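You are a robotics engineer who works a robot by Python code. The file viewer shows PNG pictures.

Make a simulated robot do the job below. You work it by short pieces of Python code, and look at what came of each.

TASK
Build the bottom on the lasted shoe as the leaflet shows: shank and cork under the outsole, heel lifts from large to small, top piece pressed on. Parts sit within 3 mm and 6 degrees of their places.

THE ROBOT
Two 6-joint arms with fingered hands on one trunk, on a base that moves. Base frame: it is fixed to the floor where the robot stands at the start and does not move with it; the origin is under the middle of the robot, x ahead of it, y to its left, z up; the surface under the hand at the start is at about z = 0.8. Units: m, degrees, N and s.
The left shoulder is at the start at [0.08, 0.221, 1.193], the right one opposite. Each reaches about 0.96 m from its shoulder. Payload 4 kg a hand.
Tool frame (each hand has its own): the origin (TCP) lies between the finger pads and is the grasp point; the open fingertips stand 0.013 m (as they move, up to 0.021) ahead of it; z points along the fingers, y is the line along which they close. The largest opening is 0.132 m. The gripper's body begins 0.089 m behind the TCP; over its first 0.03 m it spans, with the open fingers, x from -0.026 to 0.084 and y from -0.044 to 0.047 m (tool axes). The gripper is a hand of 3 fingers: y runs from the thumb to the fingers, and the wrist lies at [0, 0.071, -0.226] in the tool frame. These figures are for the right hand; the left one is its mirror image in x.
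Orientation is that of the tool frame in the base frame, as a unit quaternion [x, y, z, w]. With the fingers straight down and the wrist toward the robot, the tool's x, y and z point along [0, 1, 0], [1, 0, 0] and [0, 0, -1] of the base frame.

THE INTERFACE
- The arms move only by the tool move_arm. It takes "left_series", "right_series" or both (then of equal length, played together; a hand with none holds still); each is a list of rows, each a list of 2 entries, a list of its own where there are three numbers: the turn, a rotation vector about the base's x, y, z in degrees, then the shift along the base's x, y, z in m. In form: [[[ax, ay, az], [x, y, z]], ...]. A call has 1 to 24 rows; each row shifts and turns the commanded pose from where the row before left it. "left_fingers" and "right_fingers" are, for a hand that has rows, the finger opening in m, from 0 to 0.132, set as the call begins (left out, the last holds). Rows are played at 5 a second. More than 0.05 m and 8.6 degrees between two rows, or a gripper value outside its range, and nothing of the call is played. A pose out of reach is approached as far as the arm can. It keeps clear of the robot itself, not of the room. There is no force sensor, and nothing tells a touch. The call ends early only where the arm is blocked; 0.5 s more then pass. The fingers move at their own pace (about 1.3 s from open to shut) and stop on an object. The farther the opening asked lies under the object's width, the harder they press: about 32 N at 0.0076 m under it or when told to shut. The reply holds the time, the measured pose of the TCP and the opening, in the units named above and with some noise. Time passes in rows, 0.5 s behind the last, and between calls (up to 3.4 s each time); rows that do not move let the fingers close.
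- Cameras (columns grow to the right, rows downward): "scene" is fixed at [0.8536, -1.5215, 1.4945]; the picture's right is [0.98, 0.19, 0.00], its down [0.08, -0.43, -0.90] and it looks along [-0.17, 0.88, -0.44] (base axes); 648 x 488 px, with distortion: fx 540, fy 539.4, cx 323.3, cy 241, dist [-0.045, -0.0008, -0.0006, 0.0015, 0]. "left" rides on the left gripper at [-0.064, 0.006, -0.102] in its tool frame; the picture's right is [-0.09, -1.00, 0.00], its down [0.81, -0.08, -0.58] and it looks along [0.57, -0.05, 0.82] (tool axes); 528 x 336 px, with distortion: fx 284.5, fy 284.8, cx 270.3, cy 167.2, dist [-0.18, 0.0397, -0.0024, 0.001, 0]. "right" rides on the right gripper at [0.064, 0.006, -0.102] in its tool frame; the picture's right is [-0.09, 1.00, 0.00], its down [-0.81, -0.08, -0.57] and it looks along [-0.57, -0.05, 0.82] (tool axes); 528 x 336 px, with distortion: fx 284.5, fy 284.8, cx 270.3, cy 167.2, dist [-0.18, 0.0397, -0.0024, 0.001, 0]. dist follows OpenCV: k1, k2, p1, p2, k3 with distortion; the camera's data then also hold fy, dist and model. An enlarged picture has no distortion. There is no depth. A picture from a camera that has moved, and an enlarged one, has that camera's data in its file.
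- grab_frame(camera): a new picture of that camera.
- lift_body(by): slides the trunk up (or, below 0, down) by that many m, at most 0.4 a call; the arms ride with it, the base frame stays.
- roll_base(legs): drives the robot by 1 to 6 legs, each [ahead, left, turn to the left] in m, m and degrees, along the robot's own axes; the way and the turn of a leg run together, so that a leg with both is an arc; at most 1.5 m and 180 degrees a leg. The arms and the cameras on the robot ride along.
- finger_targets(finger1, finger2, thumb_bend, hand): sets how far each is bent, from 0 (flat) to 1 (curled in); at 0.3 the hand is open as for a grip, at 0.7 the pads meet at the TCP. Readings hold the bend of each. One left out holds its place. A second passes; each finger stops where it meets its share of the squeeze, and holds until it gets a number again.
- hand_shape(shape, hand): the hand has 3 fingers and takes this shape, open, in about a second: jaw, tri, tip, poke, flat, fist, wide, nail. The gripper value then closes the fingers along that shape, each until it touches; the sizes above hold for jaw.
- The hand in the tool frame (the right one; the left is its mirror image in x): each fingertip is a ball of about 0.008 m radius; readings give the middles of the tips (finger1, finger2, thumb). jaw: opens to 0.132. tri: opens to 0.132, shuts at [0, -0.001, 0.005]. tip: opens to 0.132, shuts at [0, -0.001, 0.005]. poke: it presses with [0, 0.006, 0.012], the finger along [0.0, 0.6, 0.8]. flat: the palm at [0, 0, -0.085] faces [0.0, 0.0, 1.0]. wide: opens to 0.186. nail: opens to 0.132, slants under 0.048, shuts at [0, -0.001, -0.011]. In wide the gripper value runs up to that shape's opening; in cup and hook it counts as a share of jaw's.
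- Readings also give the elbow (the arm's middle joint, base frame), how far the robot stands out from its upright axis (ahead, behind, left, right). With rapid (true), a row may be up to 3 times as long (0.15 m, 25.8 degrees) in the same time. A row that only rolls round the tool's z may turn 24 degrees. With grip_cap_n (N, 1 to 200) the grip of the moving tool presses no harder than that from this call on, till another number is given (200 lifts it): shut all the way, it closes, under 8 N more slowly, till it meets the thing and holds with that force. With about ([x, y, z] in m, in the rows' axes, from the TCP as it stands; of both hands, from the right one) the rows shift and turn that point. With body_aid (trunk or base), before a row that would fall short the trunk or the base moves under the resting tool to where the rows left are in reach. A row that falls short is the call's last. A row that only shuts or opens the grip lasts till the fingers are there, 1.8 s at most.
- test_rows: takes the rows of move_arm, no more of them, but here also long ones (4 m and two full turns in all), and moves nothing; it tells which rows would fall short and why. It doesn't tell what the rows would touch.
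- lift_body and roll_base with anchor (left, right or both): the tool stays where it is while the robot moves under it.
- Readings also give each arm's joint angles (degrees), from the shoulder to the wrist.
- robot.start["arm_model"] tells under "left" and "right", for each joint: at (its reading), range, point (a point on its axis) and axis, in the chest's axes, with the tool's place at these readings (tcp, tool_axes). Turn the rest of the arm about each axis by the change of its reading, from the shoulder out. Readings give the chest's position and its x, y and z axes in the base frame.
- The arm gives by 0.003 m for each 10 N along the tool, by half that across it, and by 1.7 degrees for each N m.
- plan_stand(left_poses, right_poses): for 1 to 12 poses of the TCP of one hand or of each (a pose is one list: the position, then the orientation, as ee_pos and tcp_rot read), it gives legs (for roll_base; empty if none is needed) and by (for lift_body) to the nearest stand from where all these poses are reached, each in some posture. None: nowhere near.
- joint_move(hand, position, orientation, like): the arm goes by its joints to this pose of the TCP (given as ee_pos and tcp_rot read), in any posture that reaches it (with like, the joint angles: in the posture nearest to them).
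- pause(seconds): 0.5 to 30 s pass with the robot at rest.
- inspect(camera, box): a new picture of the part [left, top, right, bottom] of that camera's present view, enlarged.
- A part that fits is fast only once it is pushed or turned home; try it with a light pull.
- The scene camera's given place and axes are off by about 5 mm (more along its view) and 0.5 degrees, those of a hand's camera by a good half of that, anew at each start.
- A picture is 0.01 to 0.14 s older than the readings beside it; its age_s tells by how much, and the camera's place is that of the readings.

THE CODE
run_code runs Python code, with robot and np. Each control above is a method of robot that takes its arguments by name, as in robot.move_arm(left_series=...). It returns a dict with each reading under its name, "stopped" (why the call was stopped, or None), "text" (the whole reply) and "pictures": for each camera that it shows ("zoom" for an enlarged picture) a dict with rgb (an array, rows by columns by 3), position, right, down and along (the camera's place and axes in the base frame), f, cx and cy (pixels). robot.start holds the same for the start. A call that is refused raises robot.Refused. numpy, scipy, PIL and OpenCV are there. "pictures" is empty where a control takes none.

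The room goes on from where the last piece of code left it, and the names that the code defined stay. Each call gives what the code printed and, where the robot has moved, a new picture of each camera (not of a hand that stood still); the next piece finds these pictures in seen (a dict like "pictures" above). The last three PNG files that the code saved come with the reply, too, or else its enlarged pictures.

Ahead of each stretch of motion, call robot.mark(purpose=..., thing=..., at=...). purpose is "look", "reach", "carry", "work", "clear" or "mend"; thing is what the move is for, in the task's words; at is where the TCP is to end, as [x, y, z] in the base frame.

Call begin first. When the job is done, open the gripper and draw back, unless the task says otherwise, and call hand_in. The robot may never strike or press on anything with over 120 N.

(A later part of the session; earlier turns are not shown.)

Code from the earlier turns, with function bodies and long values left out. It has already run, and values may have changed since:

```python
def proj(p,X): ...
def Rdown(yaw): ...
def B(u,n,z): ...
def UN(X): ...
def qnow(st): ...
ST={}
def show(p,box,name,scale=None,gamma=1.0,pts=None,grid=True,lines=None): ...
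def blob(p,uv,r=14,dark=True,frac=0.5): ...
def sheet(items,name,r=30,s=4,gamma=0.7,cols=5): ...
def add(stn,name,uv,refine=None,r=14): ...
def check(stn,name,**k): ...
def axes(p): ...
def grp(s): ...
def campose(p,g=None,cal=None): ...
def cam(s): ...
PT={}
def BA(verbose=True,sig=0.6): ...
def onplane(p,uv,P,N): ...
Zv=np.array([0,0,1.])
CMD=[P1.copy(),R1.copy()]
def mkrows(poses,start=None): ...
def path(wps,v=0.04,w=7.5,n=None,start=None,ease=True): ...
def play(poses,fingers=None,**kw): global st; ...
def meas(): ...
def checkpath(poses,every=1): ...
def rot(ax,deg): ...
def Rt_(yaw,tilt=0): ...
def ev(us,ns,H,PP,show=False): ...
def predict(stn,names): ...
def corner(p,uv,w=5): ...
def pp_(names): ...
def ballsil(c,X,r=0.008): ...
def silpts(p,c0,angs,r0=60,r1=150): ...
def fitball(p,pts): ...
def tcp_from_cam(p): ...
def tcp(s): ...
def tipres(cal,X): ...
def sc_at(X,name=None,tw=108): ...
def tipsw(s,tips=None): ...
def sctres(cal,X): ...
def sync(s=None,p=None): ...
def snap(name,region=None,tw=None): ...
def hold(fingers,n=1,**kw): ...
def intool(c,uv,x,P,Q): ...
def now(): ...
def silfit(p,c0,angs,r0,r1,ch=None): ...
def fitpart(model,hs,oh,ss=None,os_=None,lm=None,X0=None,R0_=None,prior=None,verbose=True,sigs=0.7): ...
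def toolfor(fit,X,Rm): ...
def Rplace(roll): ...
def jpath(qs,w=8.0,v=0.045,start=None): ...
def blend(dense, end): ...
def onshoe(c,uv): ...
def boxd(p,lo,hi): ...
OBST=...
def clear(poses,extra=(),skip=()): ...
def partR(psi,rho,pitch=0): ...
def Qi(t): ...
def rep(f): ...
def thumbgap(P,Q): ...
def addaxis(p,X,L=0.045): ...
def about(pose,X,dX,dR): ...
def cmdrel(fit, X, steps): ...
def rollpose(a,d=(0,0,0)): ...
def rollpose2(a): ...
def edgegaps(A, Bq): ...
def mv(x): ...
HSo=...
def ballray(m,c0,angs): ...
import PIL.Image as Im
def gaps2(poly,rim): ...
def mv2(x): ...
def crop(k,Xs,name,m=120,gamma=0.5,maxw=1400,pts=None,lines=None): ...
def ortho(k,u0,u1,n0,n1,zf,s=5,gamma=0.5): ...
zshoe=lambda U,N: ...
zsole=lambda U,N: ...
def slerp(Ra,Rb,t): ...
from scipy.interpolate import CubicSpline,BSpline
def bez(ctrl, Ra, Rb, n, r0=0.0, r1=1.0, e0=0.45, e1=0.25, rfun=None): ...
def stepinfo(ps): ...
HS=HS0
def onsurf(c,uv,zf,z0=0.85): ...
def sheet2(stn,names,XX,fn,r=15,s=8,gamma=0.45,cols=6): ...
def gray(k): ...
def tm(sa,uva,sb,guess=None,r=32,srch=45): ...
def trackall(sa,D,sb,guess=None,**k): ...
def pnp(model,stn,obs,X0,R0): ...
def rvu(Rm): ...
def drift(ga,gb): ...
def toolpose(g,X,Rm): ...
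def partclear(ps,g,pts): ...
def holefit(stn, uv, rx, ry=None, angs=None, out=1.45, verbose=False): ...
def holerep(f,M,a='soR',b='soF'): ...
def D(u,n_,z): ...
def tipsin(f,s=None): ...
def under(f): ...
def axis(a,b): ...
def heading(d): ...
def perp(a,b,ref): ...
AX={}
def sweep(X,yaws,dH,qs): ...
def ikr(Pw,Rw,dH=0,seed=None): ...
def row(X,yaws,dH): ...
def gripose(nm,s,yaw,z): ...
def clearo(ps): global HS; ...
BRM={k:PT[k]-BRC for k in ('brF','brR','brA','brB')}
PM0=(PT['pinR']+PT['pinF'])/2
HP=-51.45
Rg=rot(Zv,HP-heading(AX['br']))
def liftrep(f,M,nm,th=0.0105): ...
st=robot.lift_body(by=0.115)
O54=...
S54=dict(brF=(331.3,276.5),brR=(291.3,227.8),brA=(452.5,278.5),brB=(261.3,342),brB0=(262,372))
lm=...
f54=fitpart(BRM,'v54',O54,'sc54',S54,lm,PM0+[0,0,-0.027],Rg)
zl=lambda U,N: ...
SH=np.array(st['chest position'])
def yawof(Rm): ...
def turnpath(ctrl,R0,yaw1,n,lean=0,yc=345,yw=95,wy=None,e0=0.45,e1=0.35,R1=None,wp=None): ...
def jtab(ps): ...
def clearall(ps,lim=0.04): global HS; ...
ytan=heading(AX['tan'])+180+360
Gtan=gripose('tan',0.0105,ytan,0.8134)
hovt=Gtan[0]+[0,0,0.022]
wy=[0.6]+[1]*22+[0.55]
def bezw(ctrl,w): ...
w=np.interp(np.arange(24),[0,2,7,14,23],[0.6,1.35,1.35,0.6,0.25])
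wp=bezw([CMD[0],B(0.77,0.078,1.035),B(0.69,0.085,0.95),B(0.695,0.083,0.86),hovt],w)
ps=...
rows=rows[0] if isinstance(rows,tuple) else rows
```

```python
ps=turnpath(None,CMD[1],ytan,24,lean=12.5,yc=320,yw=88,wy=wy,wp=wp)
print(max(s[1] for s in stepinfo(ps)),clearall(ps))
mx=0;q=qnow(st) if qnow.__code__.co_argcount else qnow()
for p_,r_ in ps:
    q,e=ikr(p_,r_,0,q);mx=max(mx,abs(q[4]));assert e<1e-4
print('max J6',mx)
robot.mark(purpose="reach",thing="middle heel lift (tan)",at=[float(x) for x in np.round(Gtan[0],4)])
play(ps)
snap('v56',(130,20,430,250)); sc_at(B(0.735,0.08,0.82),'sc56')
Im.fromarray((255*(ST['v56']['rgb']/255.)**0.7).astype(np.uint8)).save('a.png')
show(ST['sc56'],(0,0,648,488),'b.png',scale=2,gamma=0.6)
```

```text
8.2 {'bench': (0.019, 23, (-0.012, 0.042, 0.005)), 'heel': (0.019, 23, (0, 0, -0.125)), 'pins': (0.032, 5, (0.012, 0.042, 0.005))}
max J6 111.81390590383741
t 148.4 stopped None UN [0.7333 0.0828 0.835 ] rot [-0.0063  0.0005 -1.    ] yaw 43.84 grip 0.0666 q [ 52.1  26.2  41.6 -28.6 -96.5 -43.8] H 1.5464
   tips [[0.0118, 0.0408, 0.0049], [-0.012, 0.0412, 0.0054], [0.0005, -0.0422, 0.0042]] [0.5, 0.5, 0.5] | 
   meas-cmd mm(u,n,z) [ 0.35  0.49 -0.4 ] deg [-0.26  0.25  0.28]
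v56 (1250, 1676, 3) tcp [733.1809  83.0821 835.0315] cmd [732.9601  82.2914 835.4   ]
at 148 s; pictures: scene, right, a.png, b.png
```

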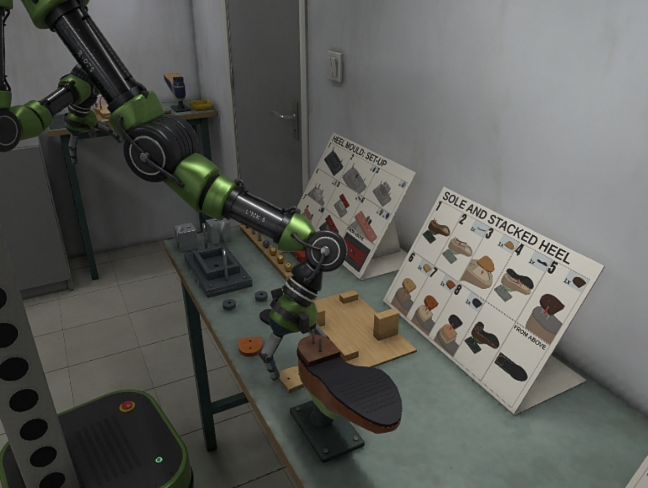

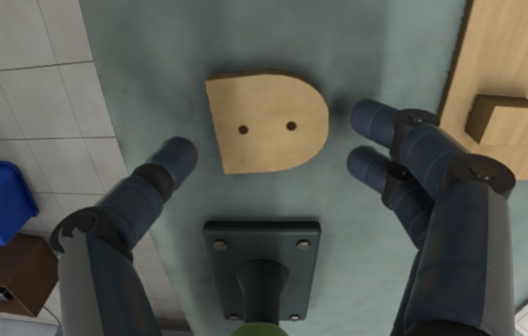

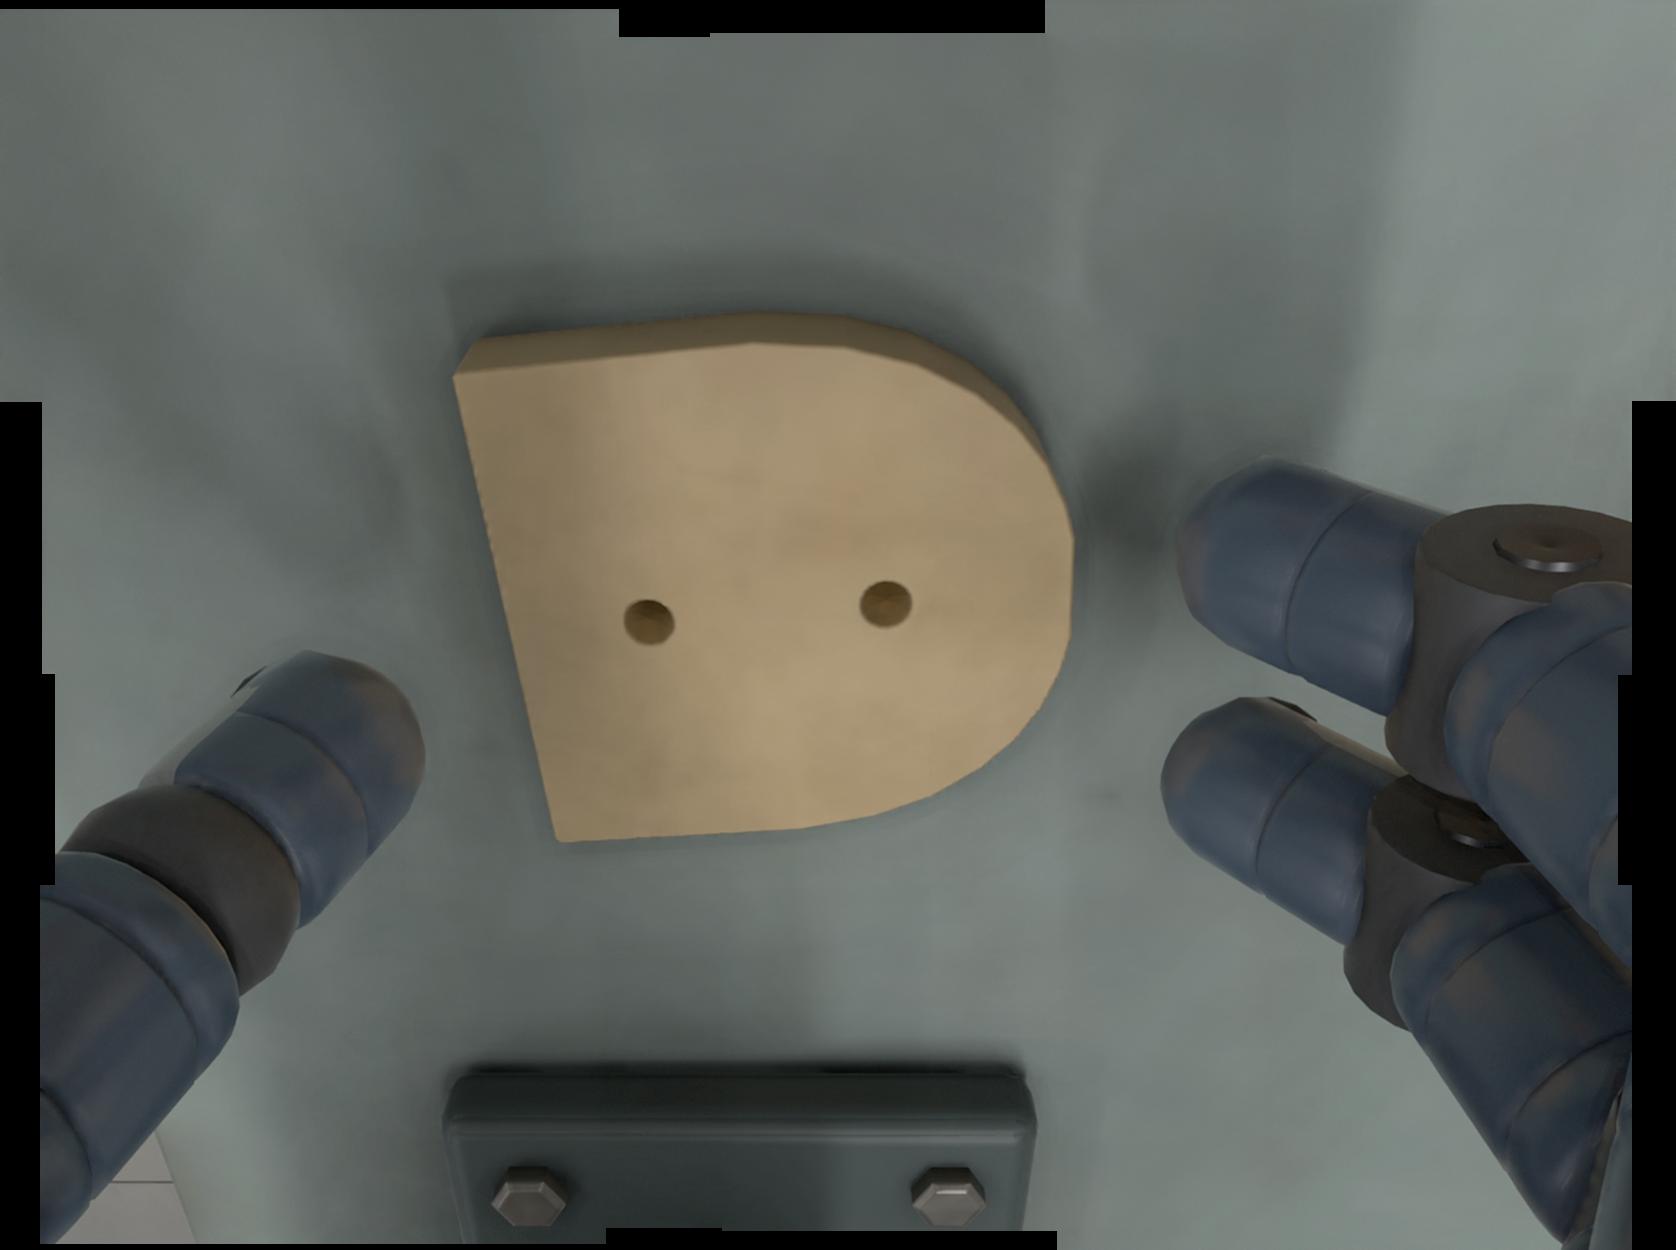

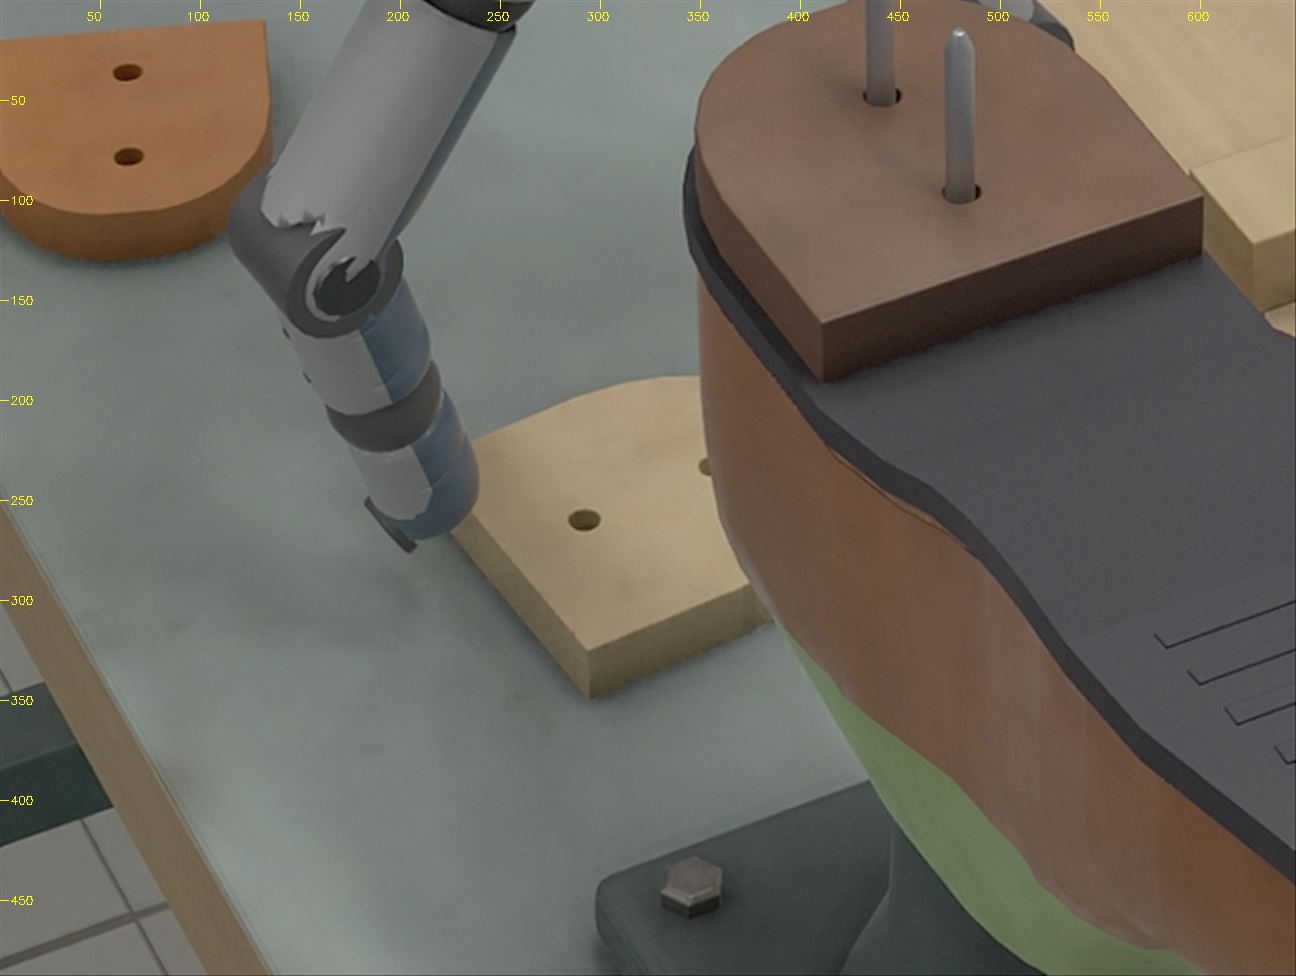

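```python
O56=dict(tanF=holefit('v56',(649,622),25.5,23,verbose=True),tanR=holefit('v56',(886,604.5),26,23.5,verbose=True),tanA=(453,376),tanB=(557,842))
for k,v in O56.items(): add('v56',k,v)
check('v56','a.png')
BA(verbose=False)
Pq,Qq=tcp('v56');print(np.round(UN(Pq)*1000,2),np.round(Qq[2],4),heading(Qq[:,1]))
for k in O56: print(k,np.round(UN(PT[k])*1000,1),np.round(Qq.T@(PT[k]-Pq)*1000,2))
```

```text
v56 [648.65 622.08  25.56  22.95  -0.08] 60 0.14
v56 [885.37 604.02  26.26  23.52   0.05] 60 0.07
[732.96  83.24 835.32] [ 0.0028 -0.0029 -1.    ] 43.701008935762225
tanF [734.1  68.8 810.1] [  0.04 -14.37  25.23]
tanR [732.1  92.7 810.2] [-0.05  9.58 25.12]
tanA [708.9  52.6 810.2] [ 26.44 -28.45  25.31]
tanB [761.5  56.9 810.2] [-26.33 -28.62  25.09]
at 148 s; pictures: a.png
```

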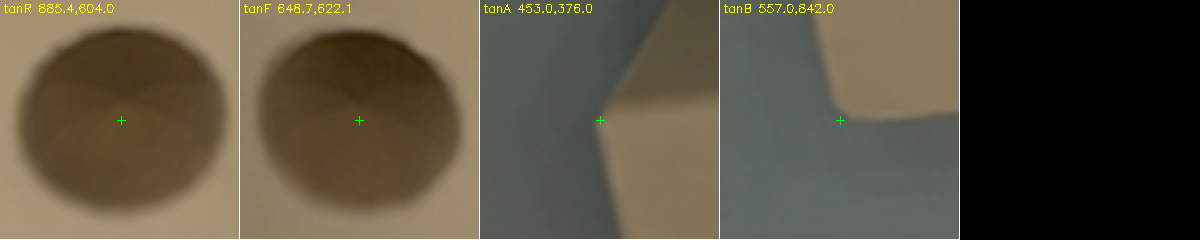

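```python
TAC=(PT['tanR']+PT['tanF'])/2
TAM={k:PT[k]-TAC for k in O56}
for k in ('tanA','tanB'): TAM[k+'0']=TAM[k]-[0,0,0.0101]
d=Qq[:,1]*-0.0009
Rn=rot(Zv,-0.12)@CMD[1]
ps=[[CMD[0]+d*f+D(0,0,-dz),Rn] for f,dz in ((0.7,6),(1,14),(1,19),(1,21.3))]
play(ps)
snap('v57',(130,20,430,250))
Pq,Qq=tcp('v57');c=cam('v57')
g={k:proj(c,PT[k])[0] for k in O56}
O57=trackall('v56',O56,'v57',guess=g,r=24,srch=22)
O57['tanF']=holefit('v57',O57['tanF'],29.5,24);O57['tanR']=holefit('v57',O57['tanR'],30,24.5)
for k,v in O57.items(): add('v57',k,v)
BA(verbose=False);Pq,Qq=tcp('v57');print(np.round(UN(Pq)*1000,2),np.round(Qq[2],4),heading(Qq[:,1]))
for k in O56: print(k,np.round(Qq.T@(PT[k]-Pq)*1000,2))
Im.fromarray((255*(ST['v57']['rgb']/255.)**0.7).astype(np.uint8)).save('a.png');check('v57','b.png')
```

```text
t 149.7 stopped None UN [0.7328 0.0814 0.8157] rot [-0.0063  0.0005 -1.    ] yaw 43.74 grip 0.0666 q [ 52.2  29.8  31.3 -28.5 -90.6 -40.6] H 1.5464
   tips [[0.0118, 0.0408, 0.0049], [-0.012, 0.0412, 0.0054], [0.0005, -0.0422, 0.0042]] [0.5, 0.5, 0.5] | 
   meas-cmd mm(u,n,z) [-0.21 -0.01  1.6 ] deg [-0.26  0.25  0.3 ]
v57 (1250, 1676, 3) tcp [733.2393  82.1936 813.9777] cmd [733.0352  81.3947 814.1026]
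tanF [650.6 732.5] 0.94 | tanR [919.3 712.5] 0.91 | tanA [423.6 463.9] 0.99 | tanB [547.1 967.4] 0.99 | 
[732.83  81.58 814.27] [ 0.0004 -0.0019 -1.    ] 43.683975194334174
tanF [ -0.23 -12.69   4.21]
tanR [-0.31 11.24  4.15]
tanA [ 26.17 -26.77   4.22]
tanB [-26.59 -26.93   4.16]
at 150 s; pictures: scene, right, a.png, b.png
```

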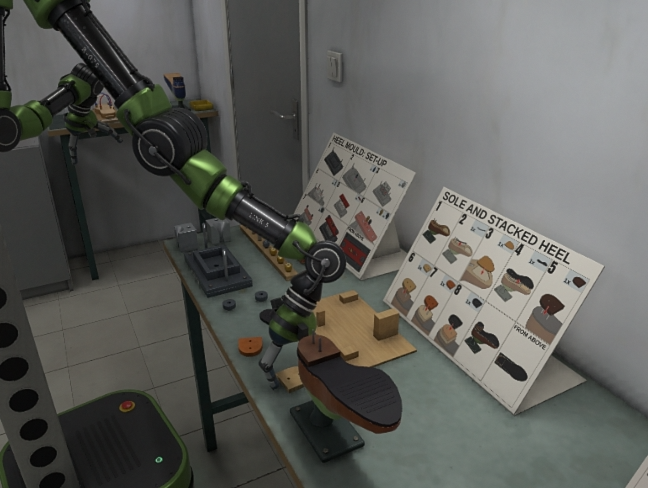

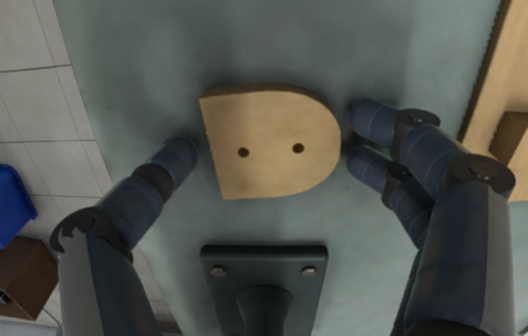

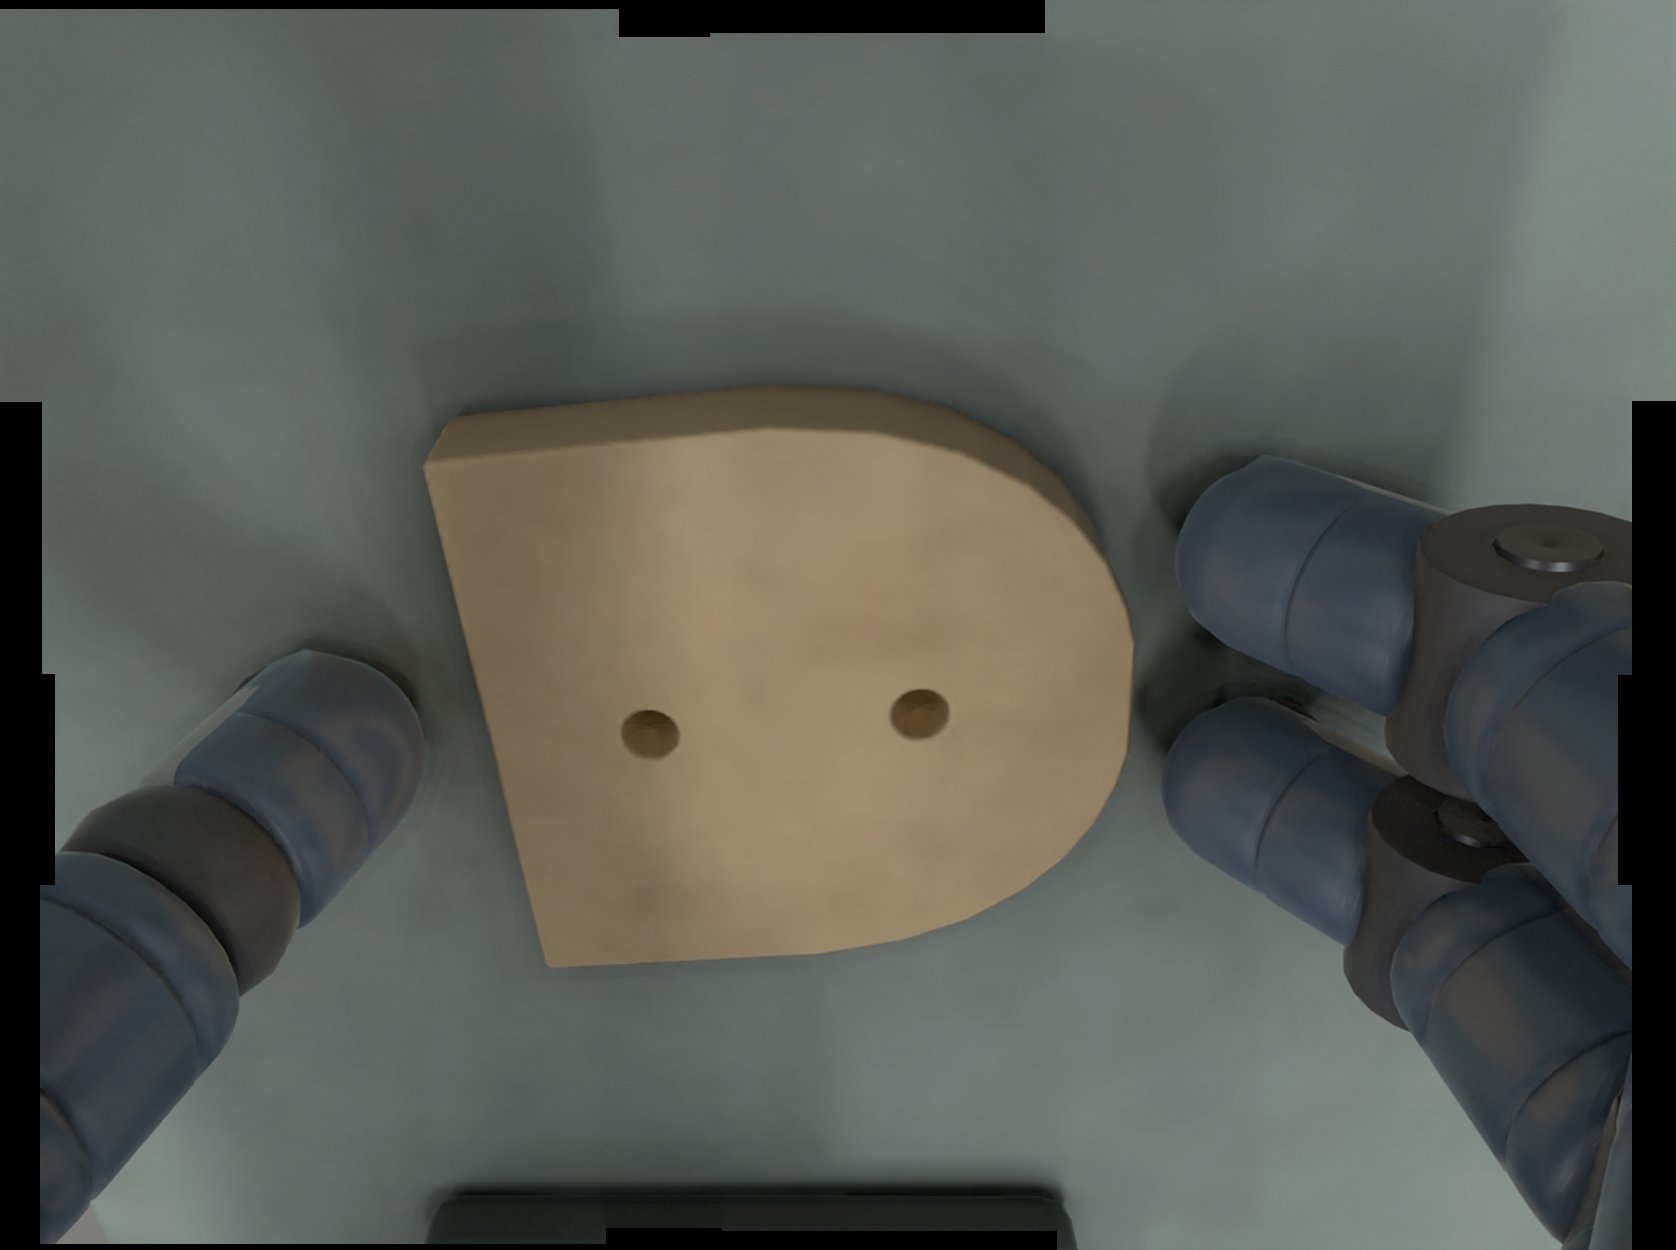

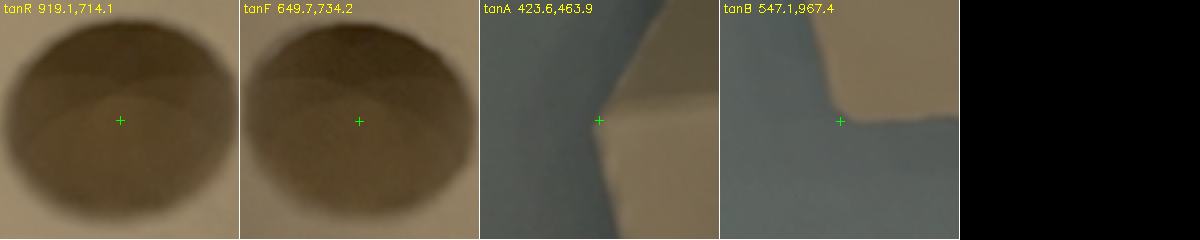

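```python
tgt=[CMD[0]+Qq[:,1]*0.0006+Qq[:,0]*-0.0002+D(0,0,-0.85),CMD[1]]
play([tgt]*5,fingers=0.047,grip_cap_n=5)
snap('v58',(130,20,430,250))
O58=trackall('v57',O57,'v58',srch=30)
O58['tanF']=holefit('v58',O58['tanF'],29.5,24);O58['tanR']=holefit('v58',O58['tanR'],30,24.5)
g58=pnp(TAM,'v58',O58,TAC,np.eye(3));print(np.round(g58['Xt']*1000,2),rvu(g58['R']),g58['rms'])
Im.fromarray((255*(ST['v58']['rgb']/255.)**0.7).astype(np.uint8)).save('a.png')
```

```text
t 151.0 stopped None UN [0.7322 0.0828 0.8144] rot [ 0.0008  0.0018 -1.    ] yaw 43.69 grip 0.0524 q [ 52.1  30.   31.  -28.3 -90.3 -40.4] H 1.5452
   tips [[0.012, 0.0339, 0.0051], [-0.0116, 0.0351, 0.0049], [0.0001, -0.035, 0.0044]] [0.54, 0.54, 0.54] | 
   meas-cmd mm(u,n,z) [-1.01  0.8   1.15] deg [0.1  0.05 0.25]
v58 (1250, 1676, 3) tcp [732.9809  82.2617 814.4585] cmd [733.1846  82.0092 813.2514]
tanF [644.  737.8] 1.0 | tanR [913.2 716.4] 0.99 | tanA [415.4 467.8] 0.99 | tanB [540.8 972.5] 0.99 | 
[-0.3  -1.22  3.79] [-0.58 -0.08 -0.05] 0.2359546777627572
at 151 s; pictures: scene, right, a.png
```

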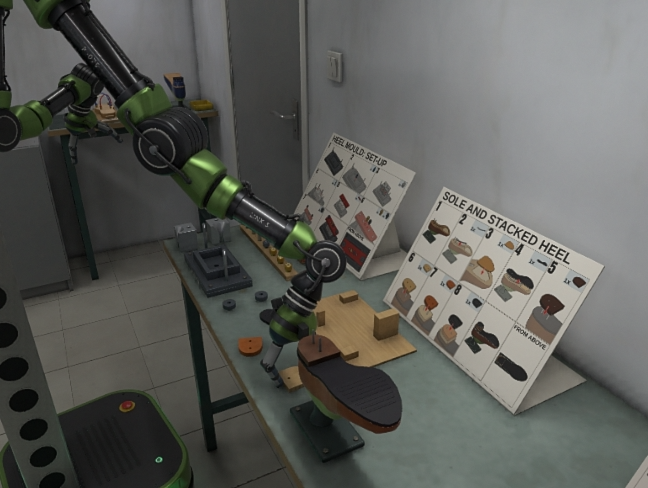

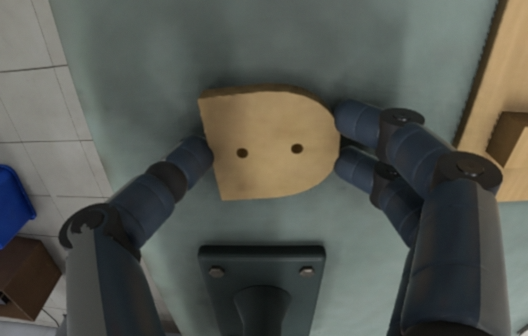

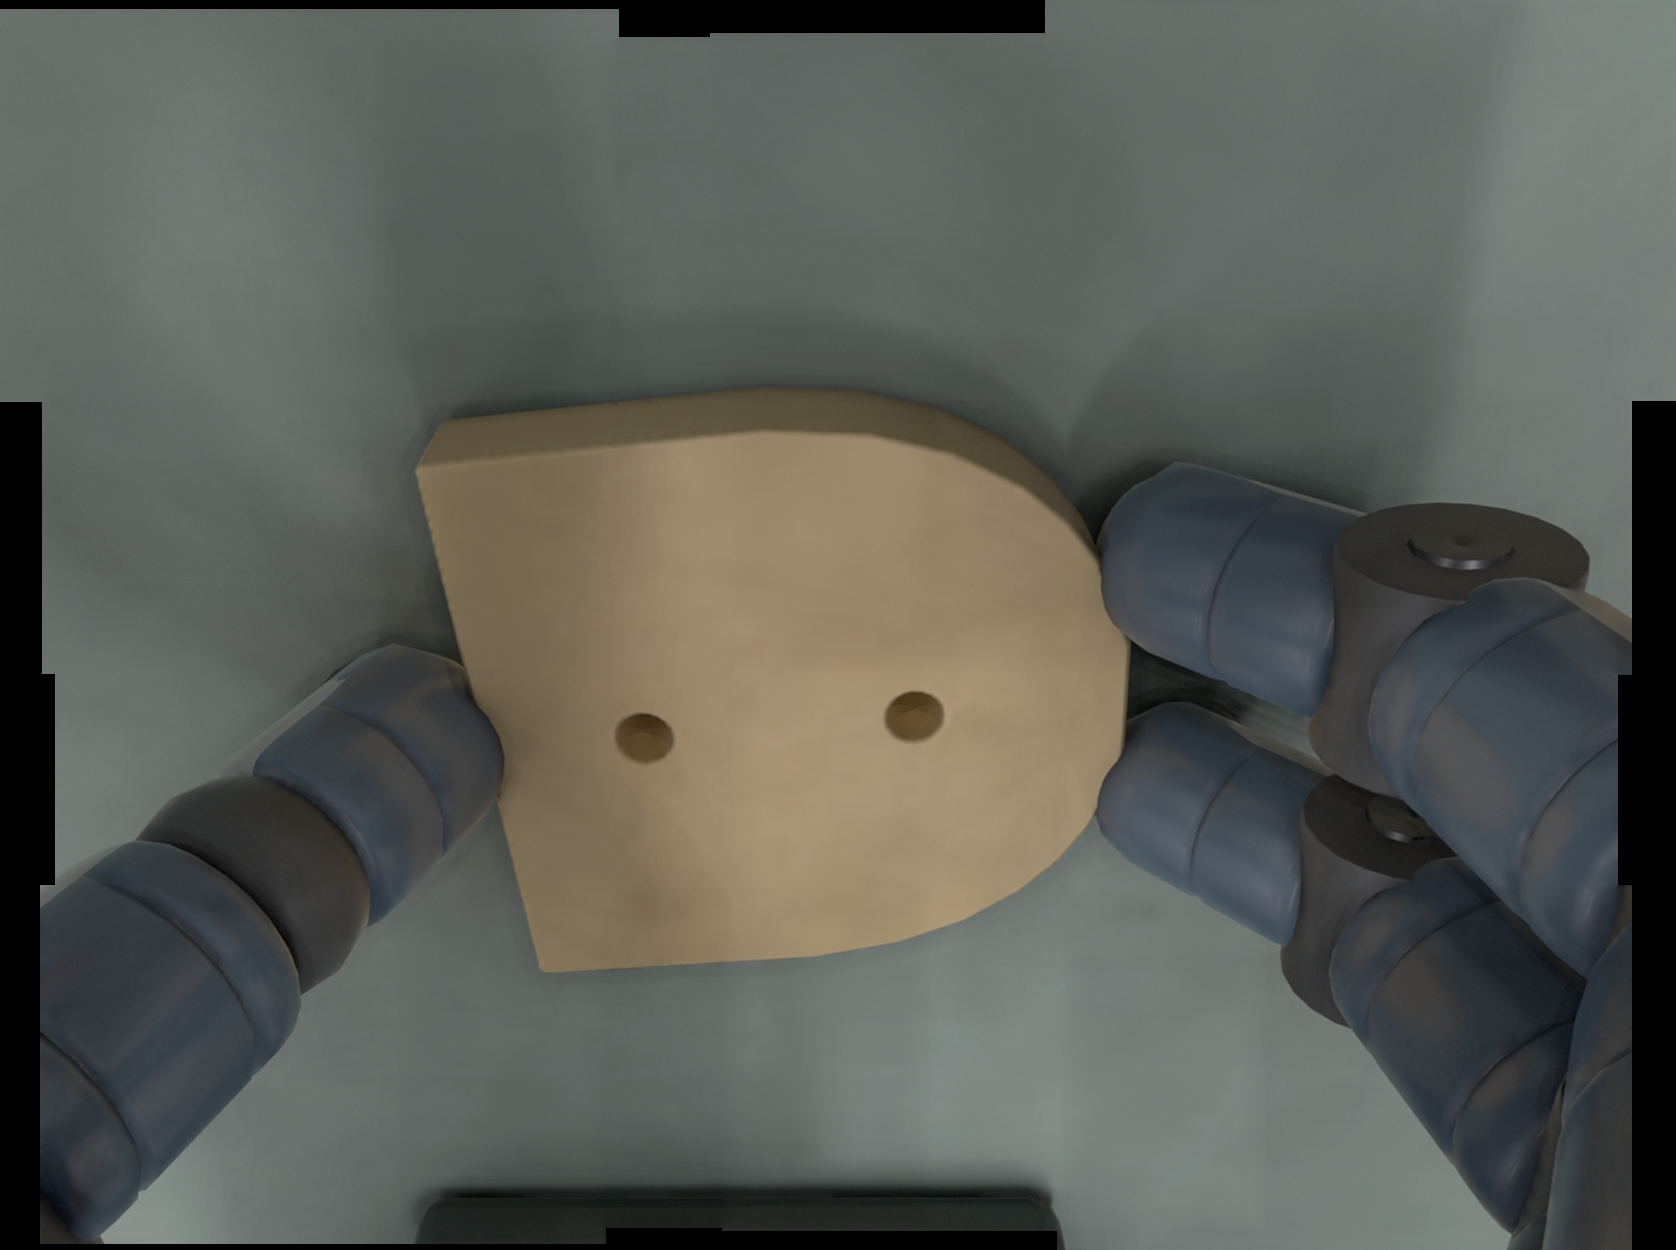

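```python
Rgt=rot(Zv,HP-heading(AX['tan']))
g58['Rt']=g58['Q'].T@rot(Zv,rvu(g58['R'])[2])
hov=toolpose(g58,PM0+[0,0,0.0101+0.0045],Rgt)
print(np.round(UN(hov[0])*1000,1),yawof(hov[1]))
n=14
w=np.ones(n);w[:2]=(0.4,0.75);w[-3:]=(0.7,0.45,0.2)
wp=bezw([CMD[0],CMD[0]+D(-6,0,85),B(0.722,0.080,1.025),hov[0]+D(-14,0,36),hov[0]],w)
wy=np.array([0.1,0.6]+[1]*9+[0.7,0.25,0.0])
ps=turnpath(None,CMD[1],yawof(hov[1]),n,lean=0,wy=wy,wp=wp,R1=hov[1])
jtab(ps);print([(float(a),float(b)) for a,b in stepinfo(ps)]);print(clearall(ps))
LP=np.array([AX['tan']*s+np.cross(Zv,AX['tan'])*w_+[0,0,-0.0101] for s in (-0.031,-0.012,0.012,0.0261) for w_ in (-0.0265,0,0.0265)])
print({k:v for k,v in partclear(ps,g58,LP).items() if v[0]<0.05})
```

```text
[839.   75.4 999. ] 488.7510794803558
0 [732  82 824] 404 lean 0.0 [ 52  28  36 -29 -93 -42] 
1 [731  82 843] 409 lean 0.0 [ 51  24  47 -31 -97 -49] 
2 [730  82 869] 417 lean 0.0 [ 51  19  58 -34 -99 -59] 
3 [729  82 894] 425 lean 0.0 [ 50  16  67 -37 -99 -68] 
4 [729  81 920] 433 lean 0.1 [ 50  14  75 -39 -99 -78] 
5 [732  81 946] 441 lean 0.1 [ 50  12  82 -40 -97 -87] 
6 [737  80 971] 449 lean 0.1 [ 50  11  87 -40 -95 -96] 
7 [748  79 994] 457 lean 0.1 [  52   11   92  -39  -93 -106] 
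8 [ 766   78 1012] 465 lean 0.1 [  54   11   94  -37  -89 -115] 
9 [ 789   77 1023] 473 lean 0.1 [  56   13   94  -33  -84 -125] 
10 [ 815   76 1022] 481 lean 0.1 [  59   14   91  -29  -78 -133] 
11 [ 830   76 1013] 487 lean 0.1 [  61   15   89  -26  -73 -139] 
12 [ 837   75 1004] 489 lean 0.1 [  62   16   87  -24  -70 -141] 
13 [839  75 999] 489 lean 0.1 [  62   16   86  -25  -69 -141] 
[(10.3, 0.8), (19.3, 4.8), (25.7, 8.0), (25.7, 8.0), (25.7, 8.0), (25.7, 8.0), (25.7, 8.0), (25.7, 8.0), (25.6, 8.0), (25.6, 8.0), (25.5, 8.0), (17.9, 5.6), (11.5, 2.0), (5.1, 0.0)]
{'bench': (0.007, 0, (0.012, 0.042, 0.005)), 'heel': (0.02, 0, (0, 0, -0.125)), 'waist': (0.021, 13, (0, -0.042, 0.004)), 'fore': (0.029, 13, (0, -0.042, 0.004)), 'pins': (0.018, 13, (0, -0.042, 0.004)), 'board': (0.039, 0, (-0.012, 0.042, 0.005))}
{'bench': (0.009, 0), 'heel': (0.025, 6), 'waist': (0.029, 13), 'pins': (0.003, 13)}
at 151 s; pictures: none, as the robot has not moved
```

```python
robot.mark(purpose="carry",thing="middle heel lift (tan)",at=[float(x) for x in np.round(hov[0]-[0,0,0.0315],4)])
play(ps)
snap('v59',(110,10,430,300)); sc_at(B(0.845,0.076,0.975),'sc59')
O59=trackall('v58',O58,'v59',srch=25)
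Im.fromarray((255*(ST['v59']['rgb']/255.)**0.7).astype(np.uint8)).save('a.png')
show(ST['sc59'],(100,20,540,380),'b.png',scale=3,gamma=0.6)
```

```text
t 154.4 stopped None UN [0.8393 0.075  1.0003] rot [-0.0032  0.0031 -1.    ] yaw 128.64 grip 0.0526 q [  62.    15.5   86.1  -24.5  -69.9 -140.6] H 1.5452
   tips [[0.012, 0.0339, 0.0051], [-0.0116, 0.0351, 0.0049], [0.0, -0.0345, 0.0033]] [0.54, 0.54, 0.54] | 
   meas-cmd mm(u,n,z) [ 0.28 -0.42  1.26] deg [-0.17  0.24 -0.11]
v59 (1606, 1820, 3) tcp [ 839.0996   76.3712 1000.5134] cmd [839.0206  75.3852 999.036 ]
tanF [778.8 804.9] 0.96 | tanR [1048.4  782.5] 0.94 | tanA [546.  523.3] 0.68 | tanB [ 678.9 1035.6] 0.9 |
at 154 s; pictures: scene, right, a.png, b.png
```

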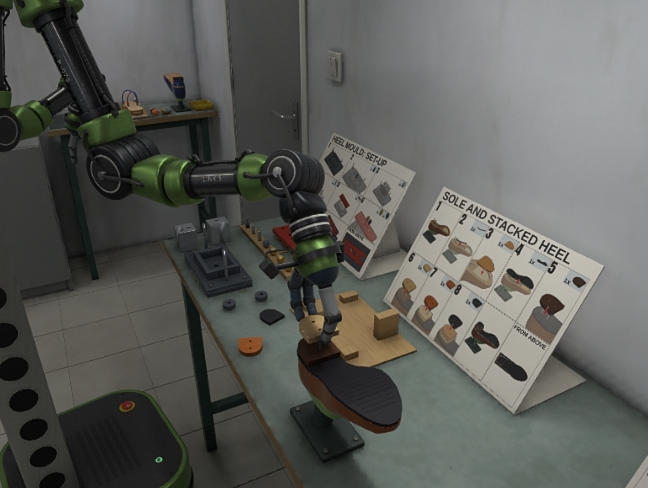

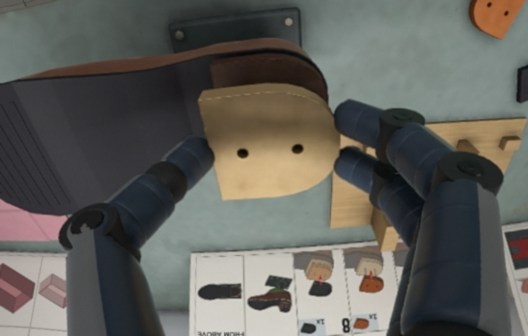

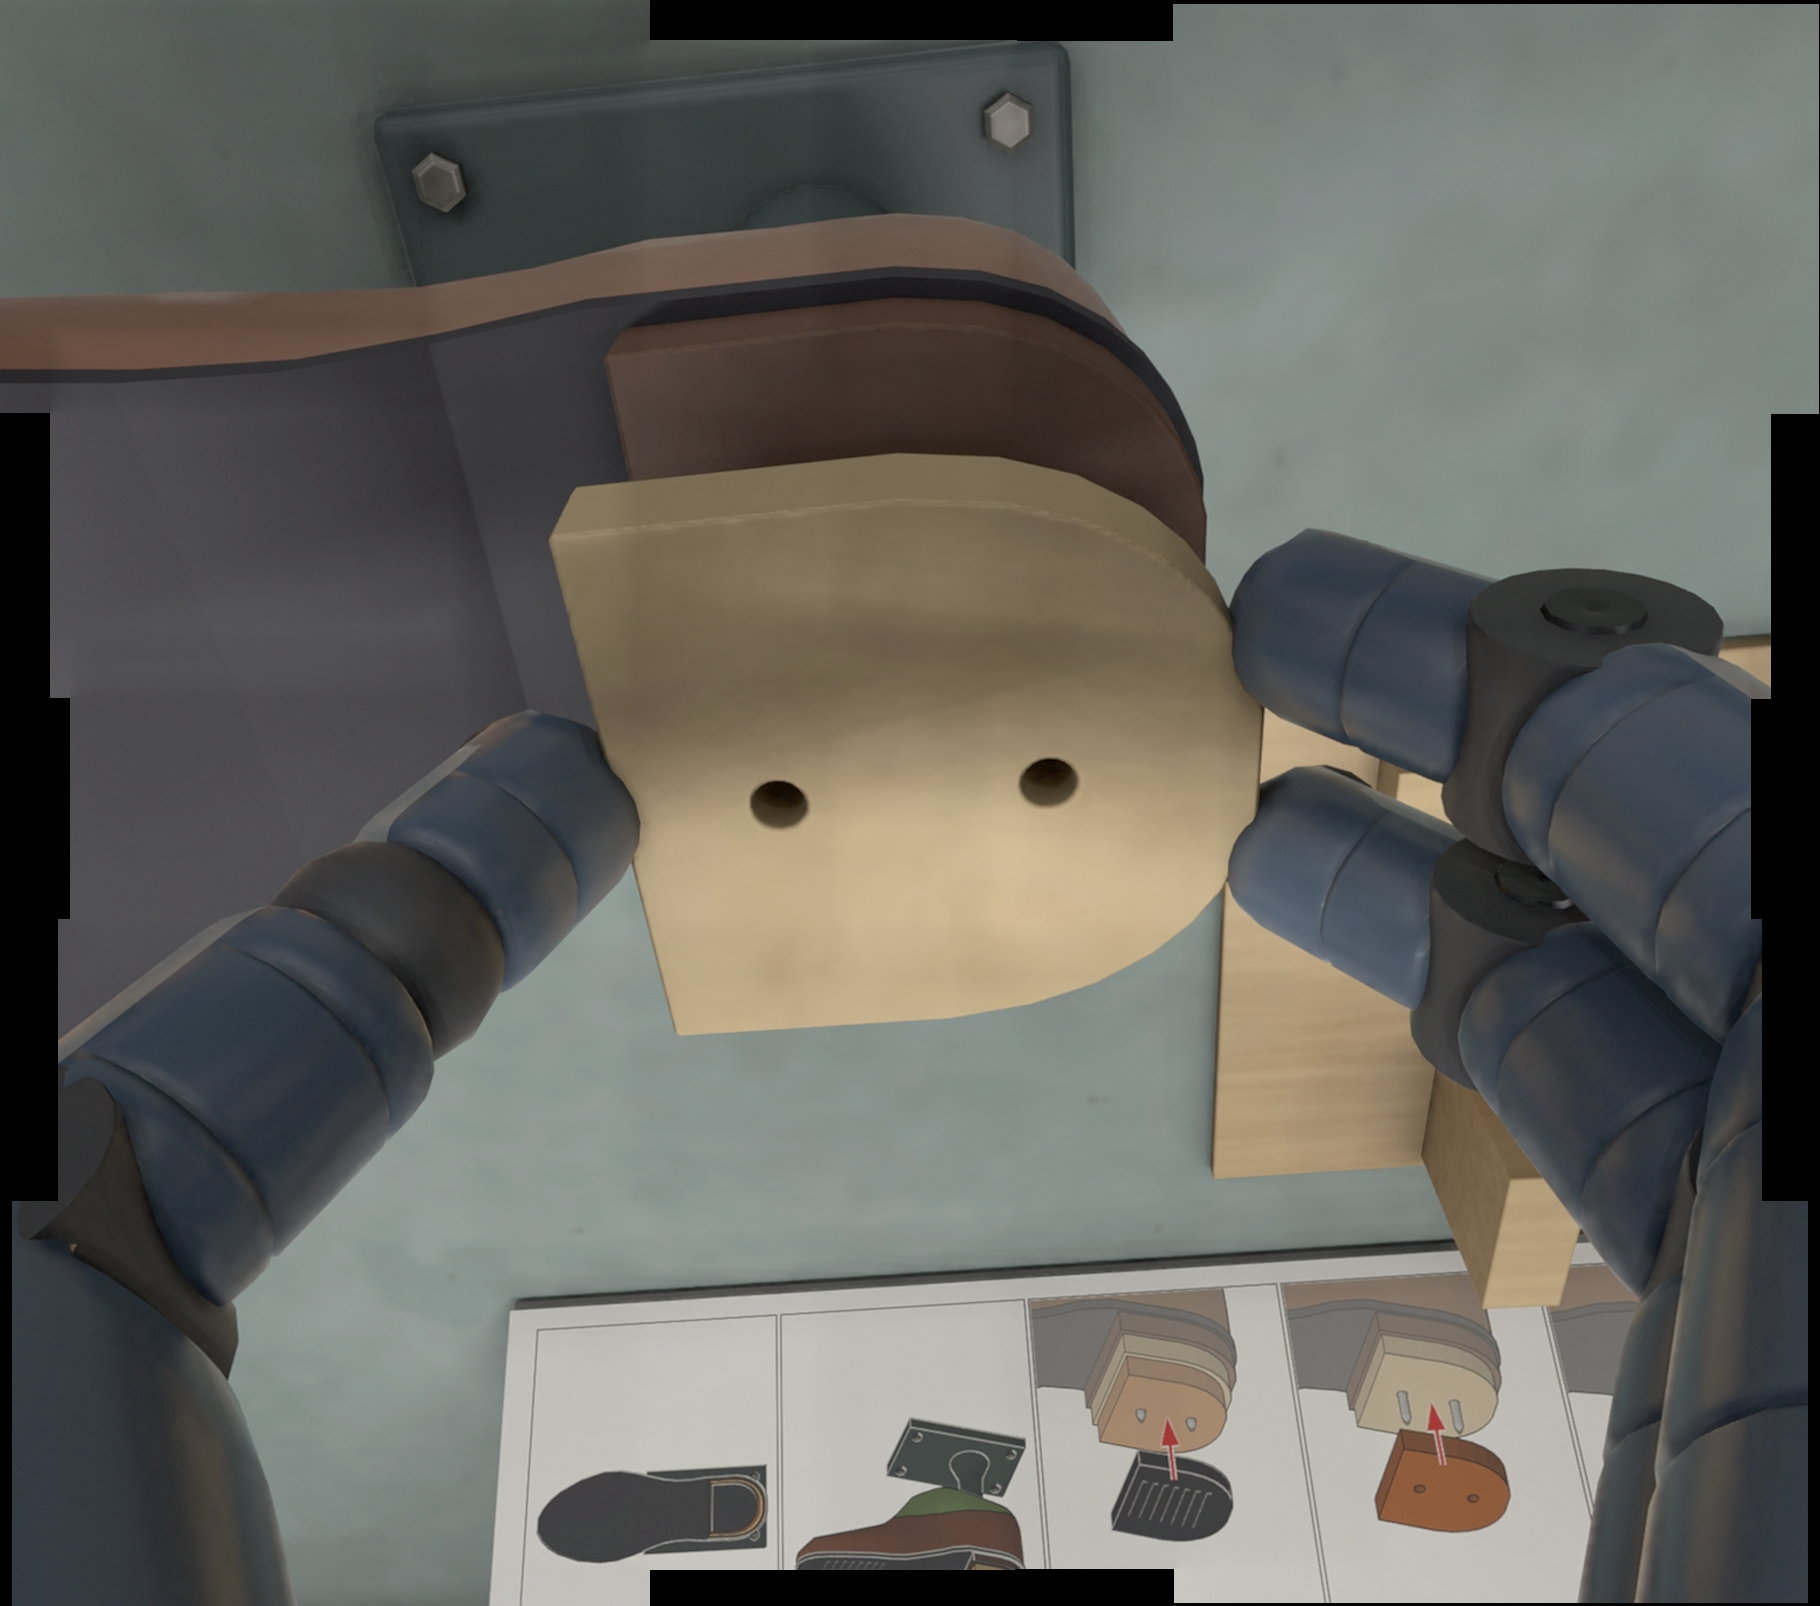

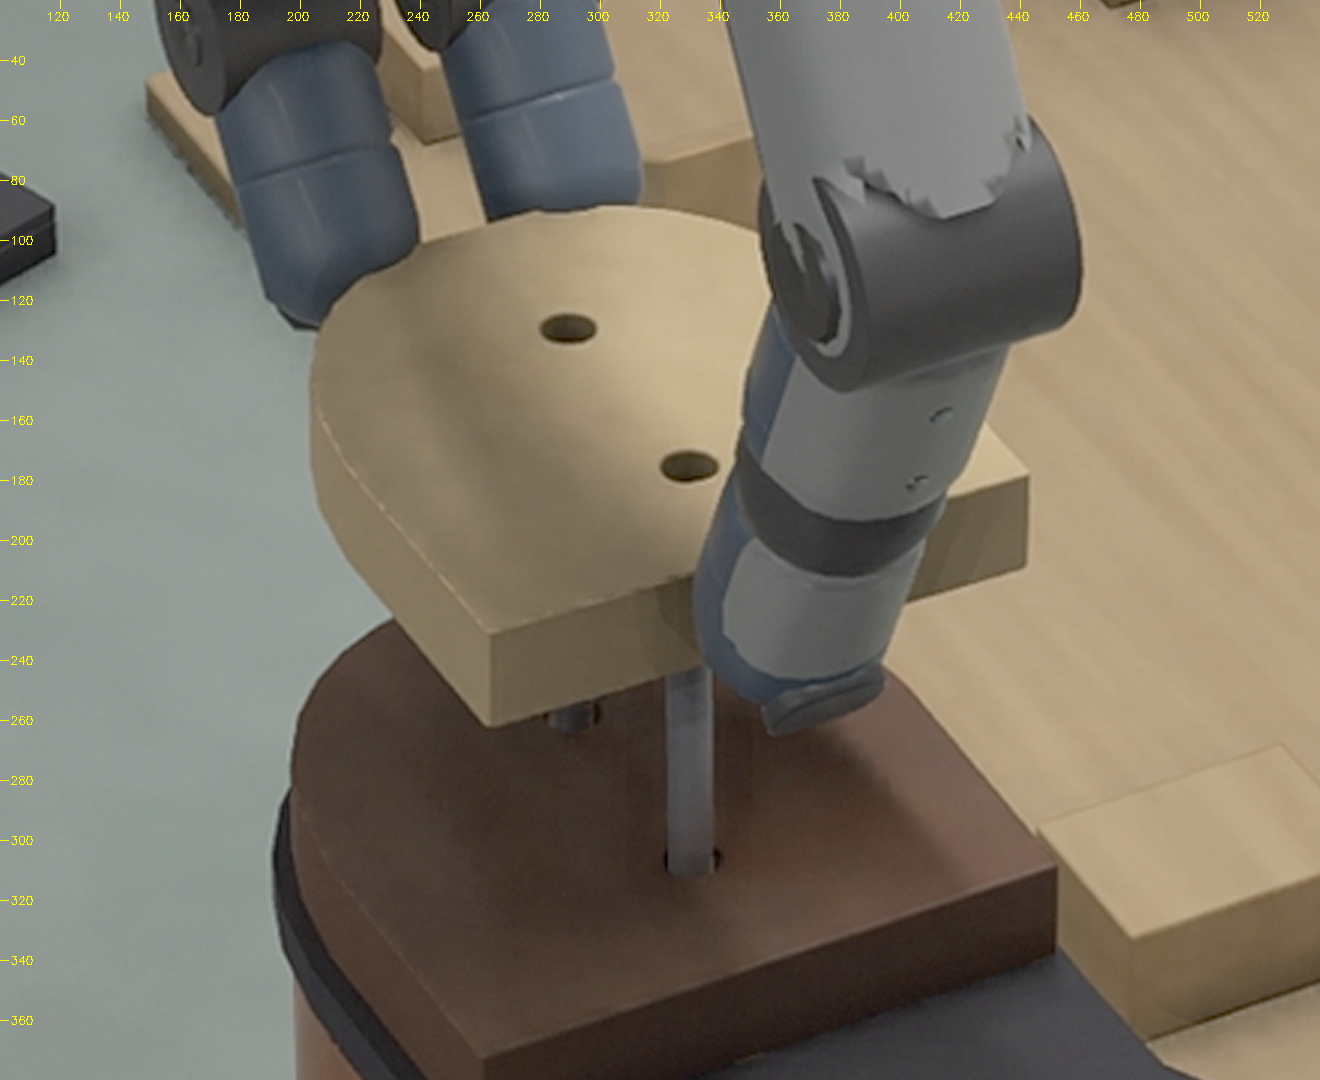

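```python
print(predict('v59',['bdA','bdB','bdC','SbrB','S595b']))
O59=dict(tanF=holefit('v59',(779,804.5),29.5,24,verbose=True),tanR=holefit('v59',(1048.7,782),30,24.5,verbose=True),tanA=(549.5,540.5),tanB=(678.5,1035.6),tanA0=(575.5,487.5))
S59=dict(tanF=holefit('sc59',(329.7,175.3),9.7,5.4,verbose=True),tanR=holefit('sc59',(289.3,129.3),9.5,5.2,verbose=True),tanA=(264,231),tanB=(443,178),tanA0=(264,262.3),tanB0=(442.3,208.5))
lm=dict(SbrB=(605.5,357),S595b=(429,345))
pr=predict('v59',['bdA','bdC'])
for k in pr:
    if np.linalg.norm(pr[k]-(1213,1178))<25: lm[k]=(1213.5,1178.5)
sheet([(k,ST['v59'],v) for k,v in list(O59.items())+list(lm.items())],'a.png',r=35,s=4,gamma=0.5,cols=5)
sheet([(k,ST['sc59'],v) for k,v in S59.items()],'b.png',r=15,s=8,gamma=0.5,cols=6)
f59=fitpart(TAM,'v59',O59,'sc59',S59,lm,PM0+[0,0,0.016],Rgt)
liftrep(f59,TAM,'tan',0.010)
```

```text
{'bdA': array([1218.23 , 1173.341]), 'bdB': array([1240.7583,  683.8833]), 'bdC': array([2414.6376,  590.1655]), 'SbrB': array([618.8962, 348.2523]), 'S595b': array([444.1707, 336.8069])}
v59 [778.58 804.6   29.3   24.32  -0.05] 60 0.17
v59 [1048.1   782.5    29.51   24.67    0.08] 60 0.14
sc59 [329.55 175.4    9.78   5.35   0.03] 60 0.08
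sc59 [289.43 129.53   9.52   5.11   0.  ] 60 0.03
part [838.69  76.54 995.69] +- [0.08 0.11 0.15] rot(roll u,pitch n,yaw) [ -0.79   1.26 136.66] +- [0.25 0.25 0.13]
tcp [837.73  75.99 999.57] corr [-1.16  0.83 -0.94] [-0.01  0.09  0.02] res {'htanF': [0.5, -0.3], 'htanR': [0.9, 0.5], 'htanA': [0.2, -1.9], 'htanB': [-0.3, -0.7], 'htanA0': [-1.2, 3.2], 'lSbrB': [-0.8, -0.5], 'lS595b': [1.1, -0.3], 'lbdA': [0.0, -0.1], 'stanF': [0.2, 0.2], 'stanR': [-0.3, -0.4], 'stanA': [-0.4, -0.2], 'stanB': [0.4, -0.6], 'stanA0': [-0.5, 0.7], 'stanB0': [0.1, 0.6]}
tanR top - pin [-1.66  0.83 15.09]  bottom - pin [-1.62  0.63  5.09]
tanF top - pin [-1.64  0.8  15.12]  bottom - pin [-1.6   0.6   5.12]
attitude error (about u,n,z) [-1.14 -0.2   0.13]
at 154 s; pictures: a.png, b.png
```

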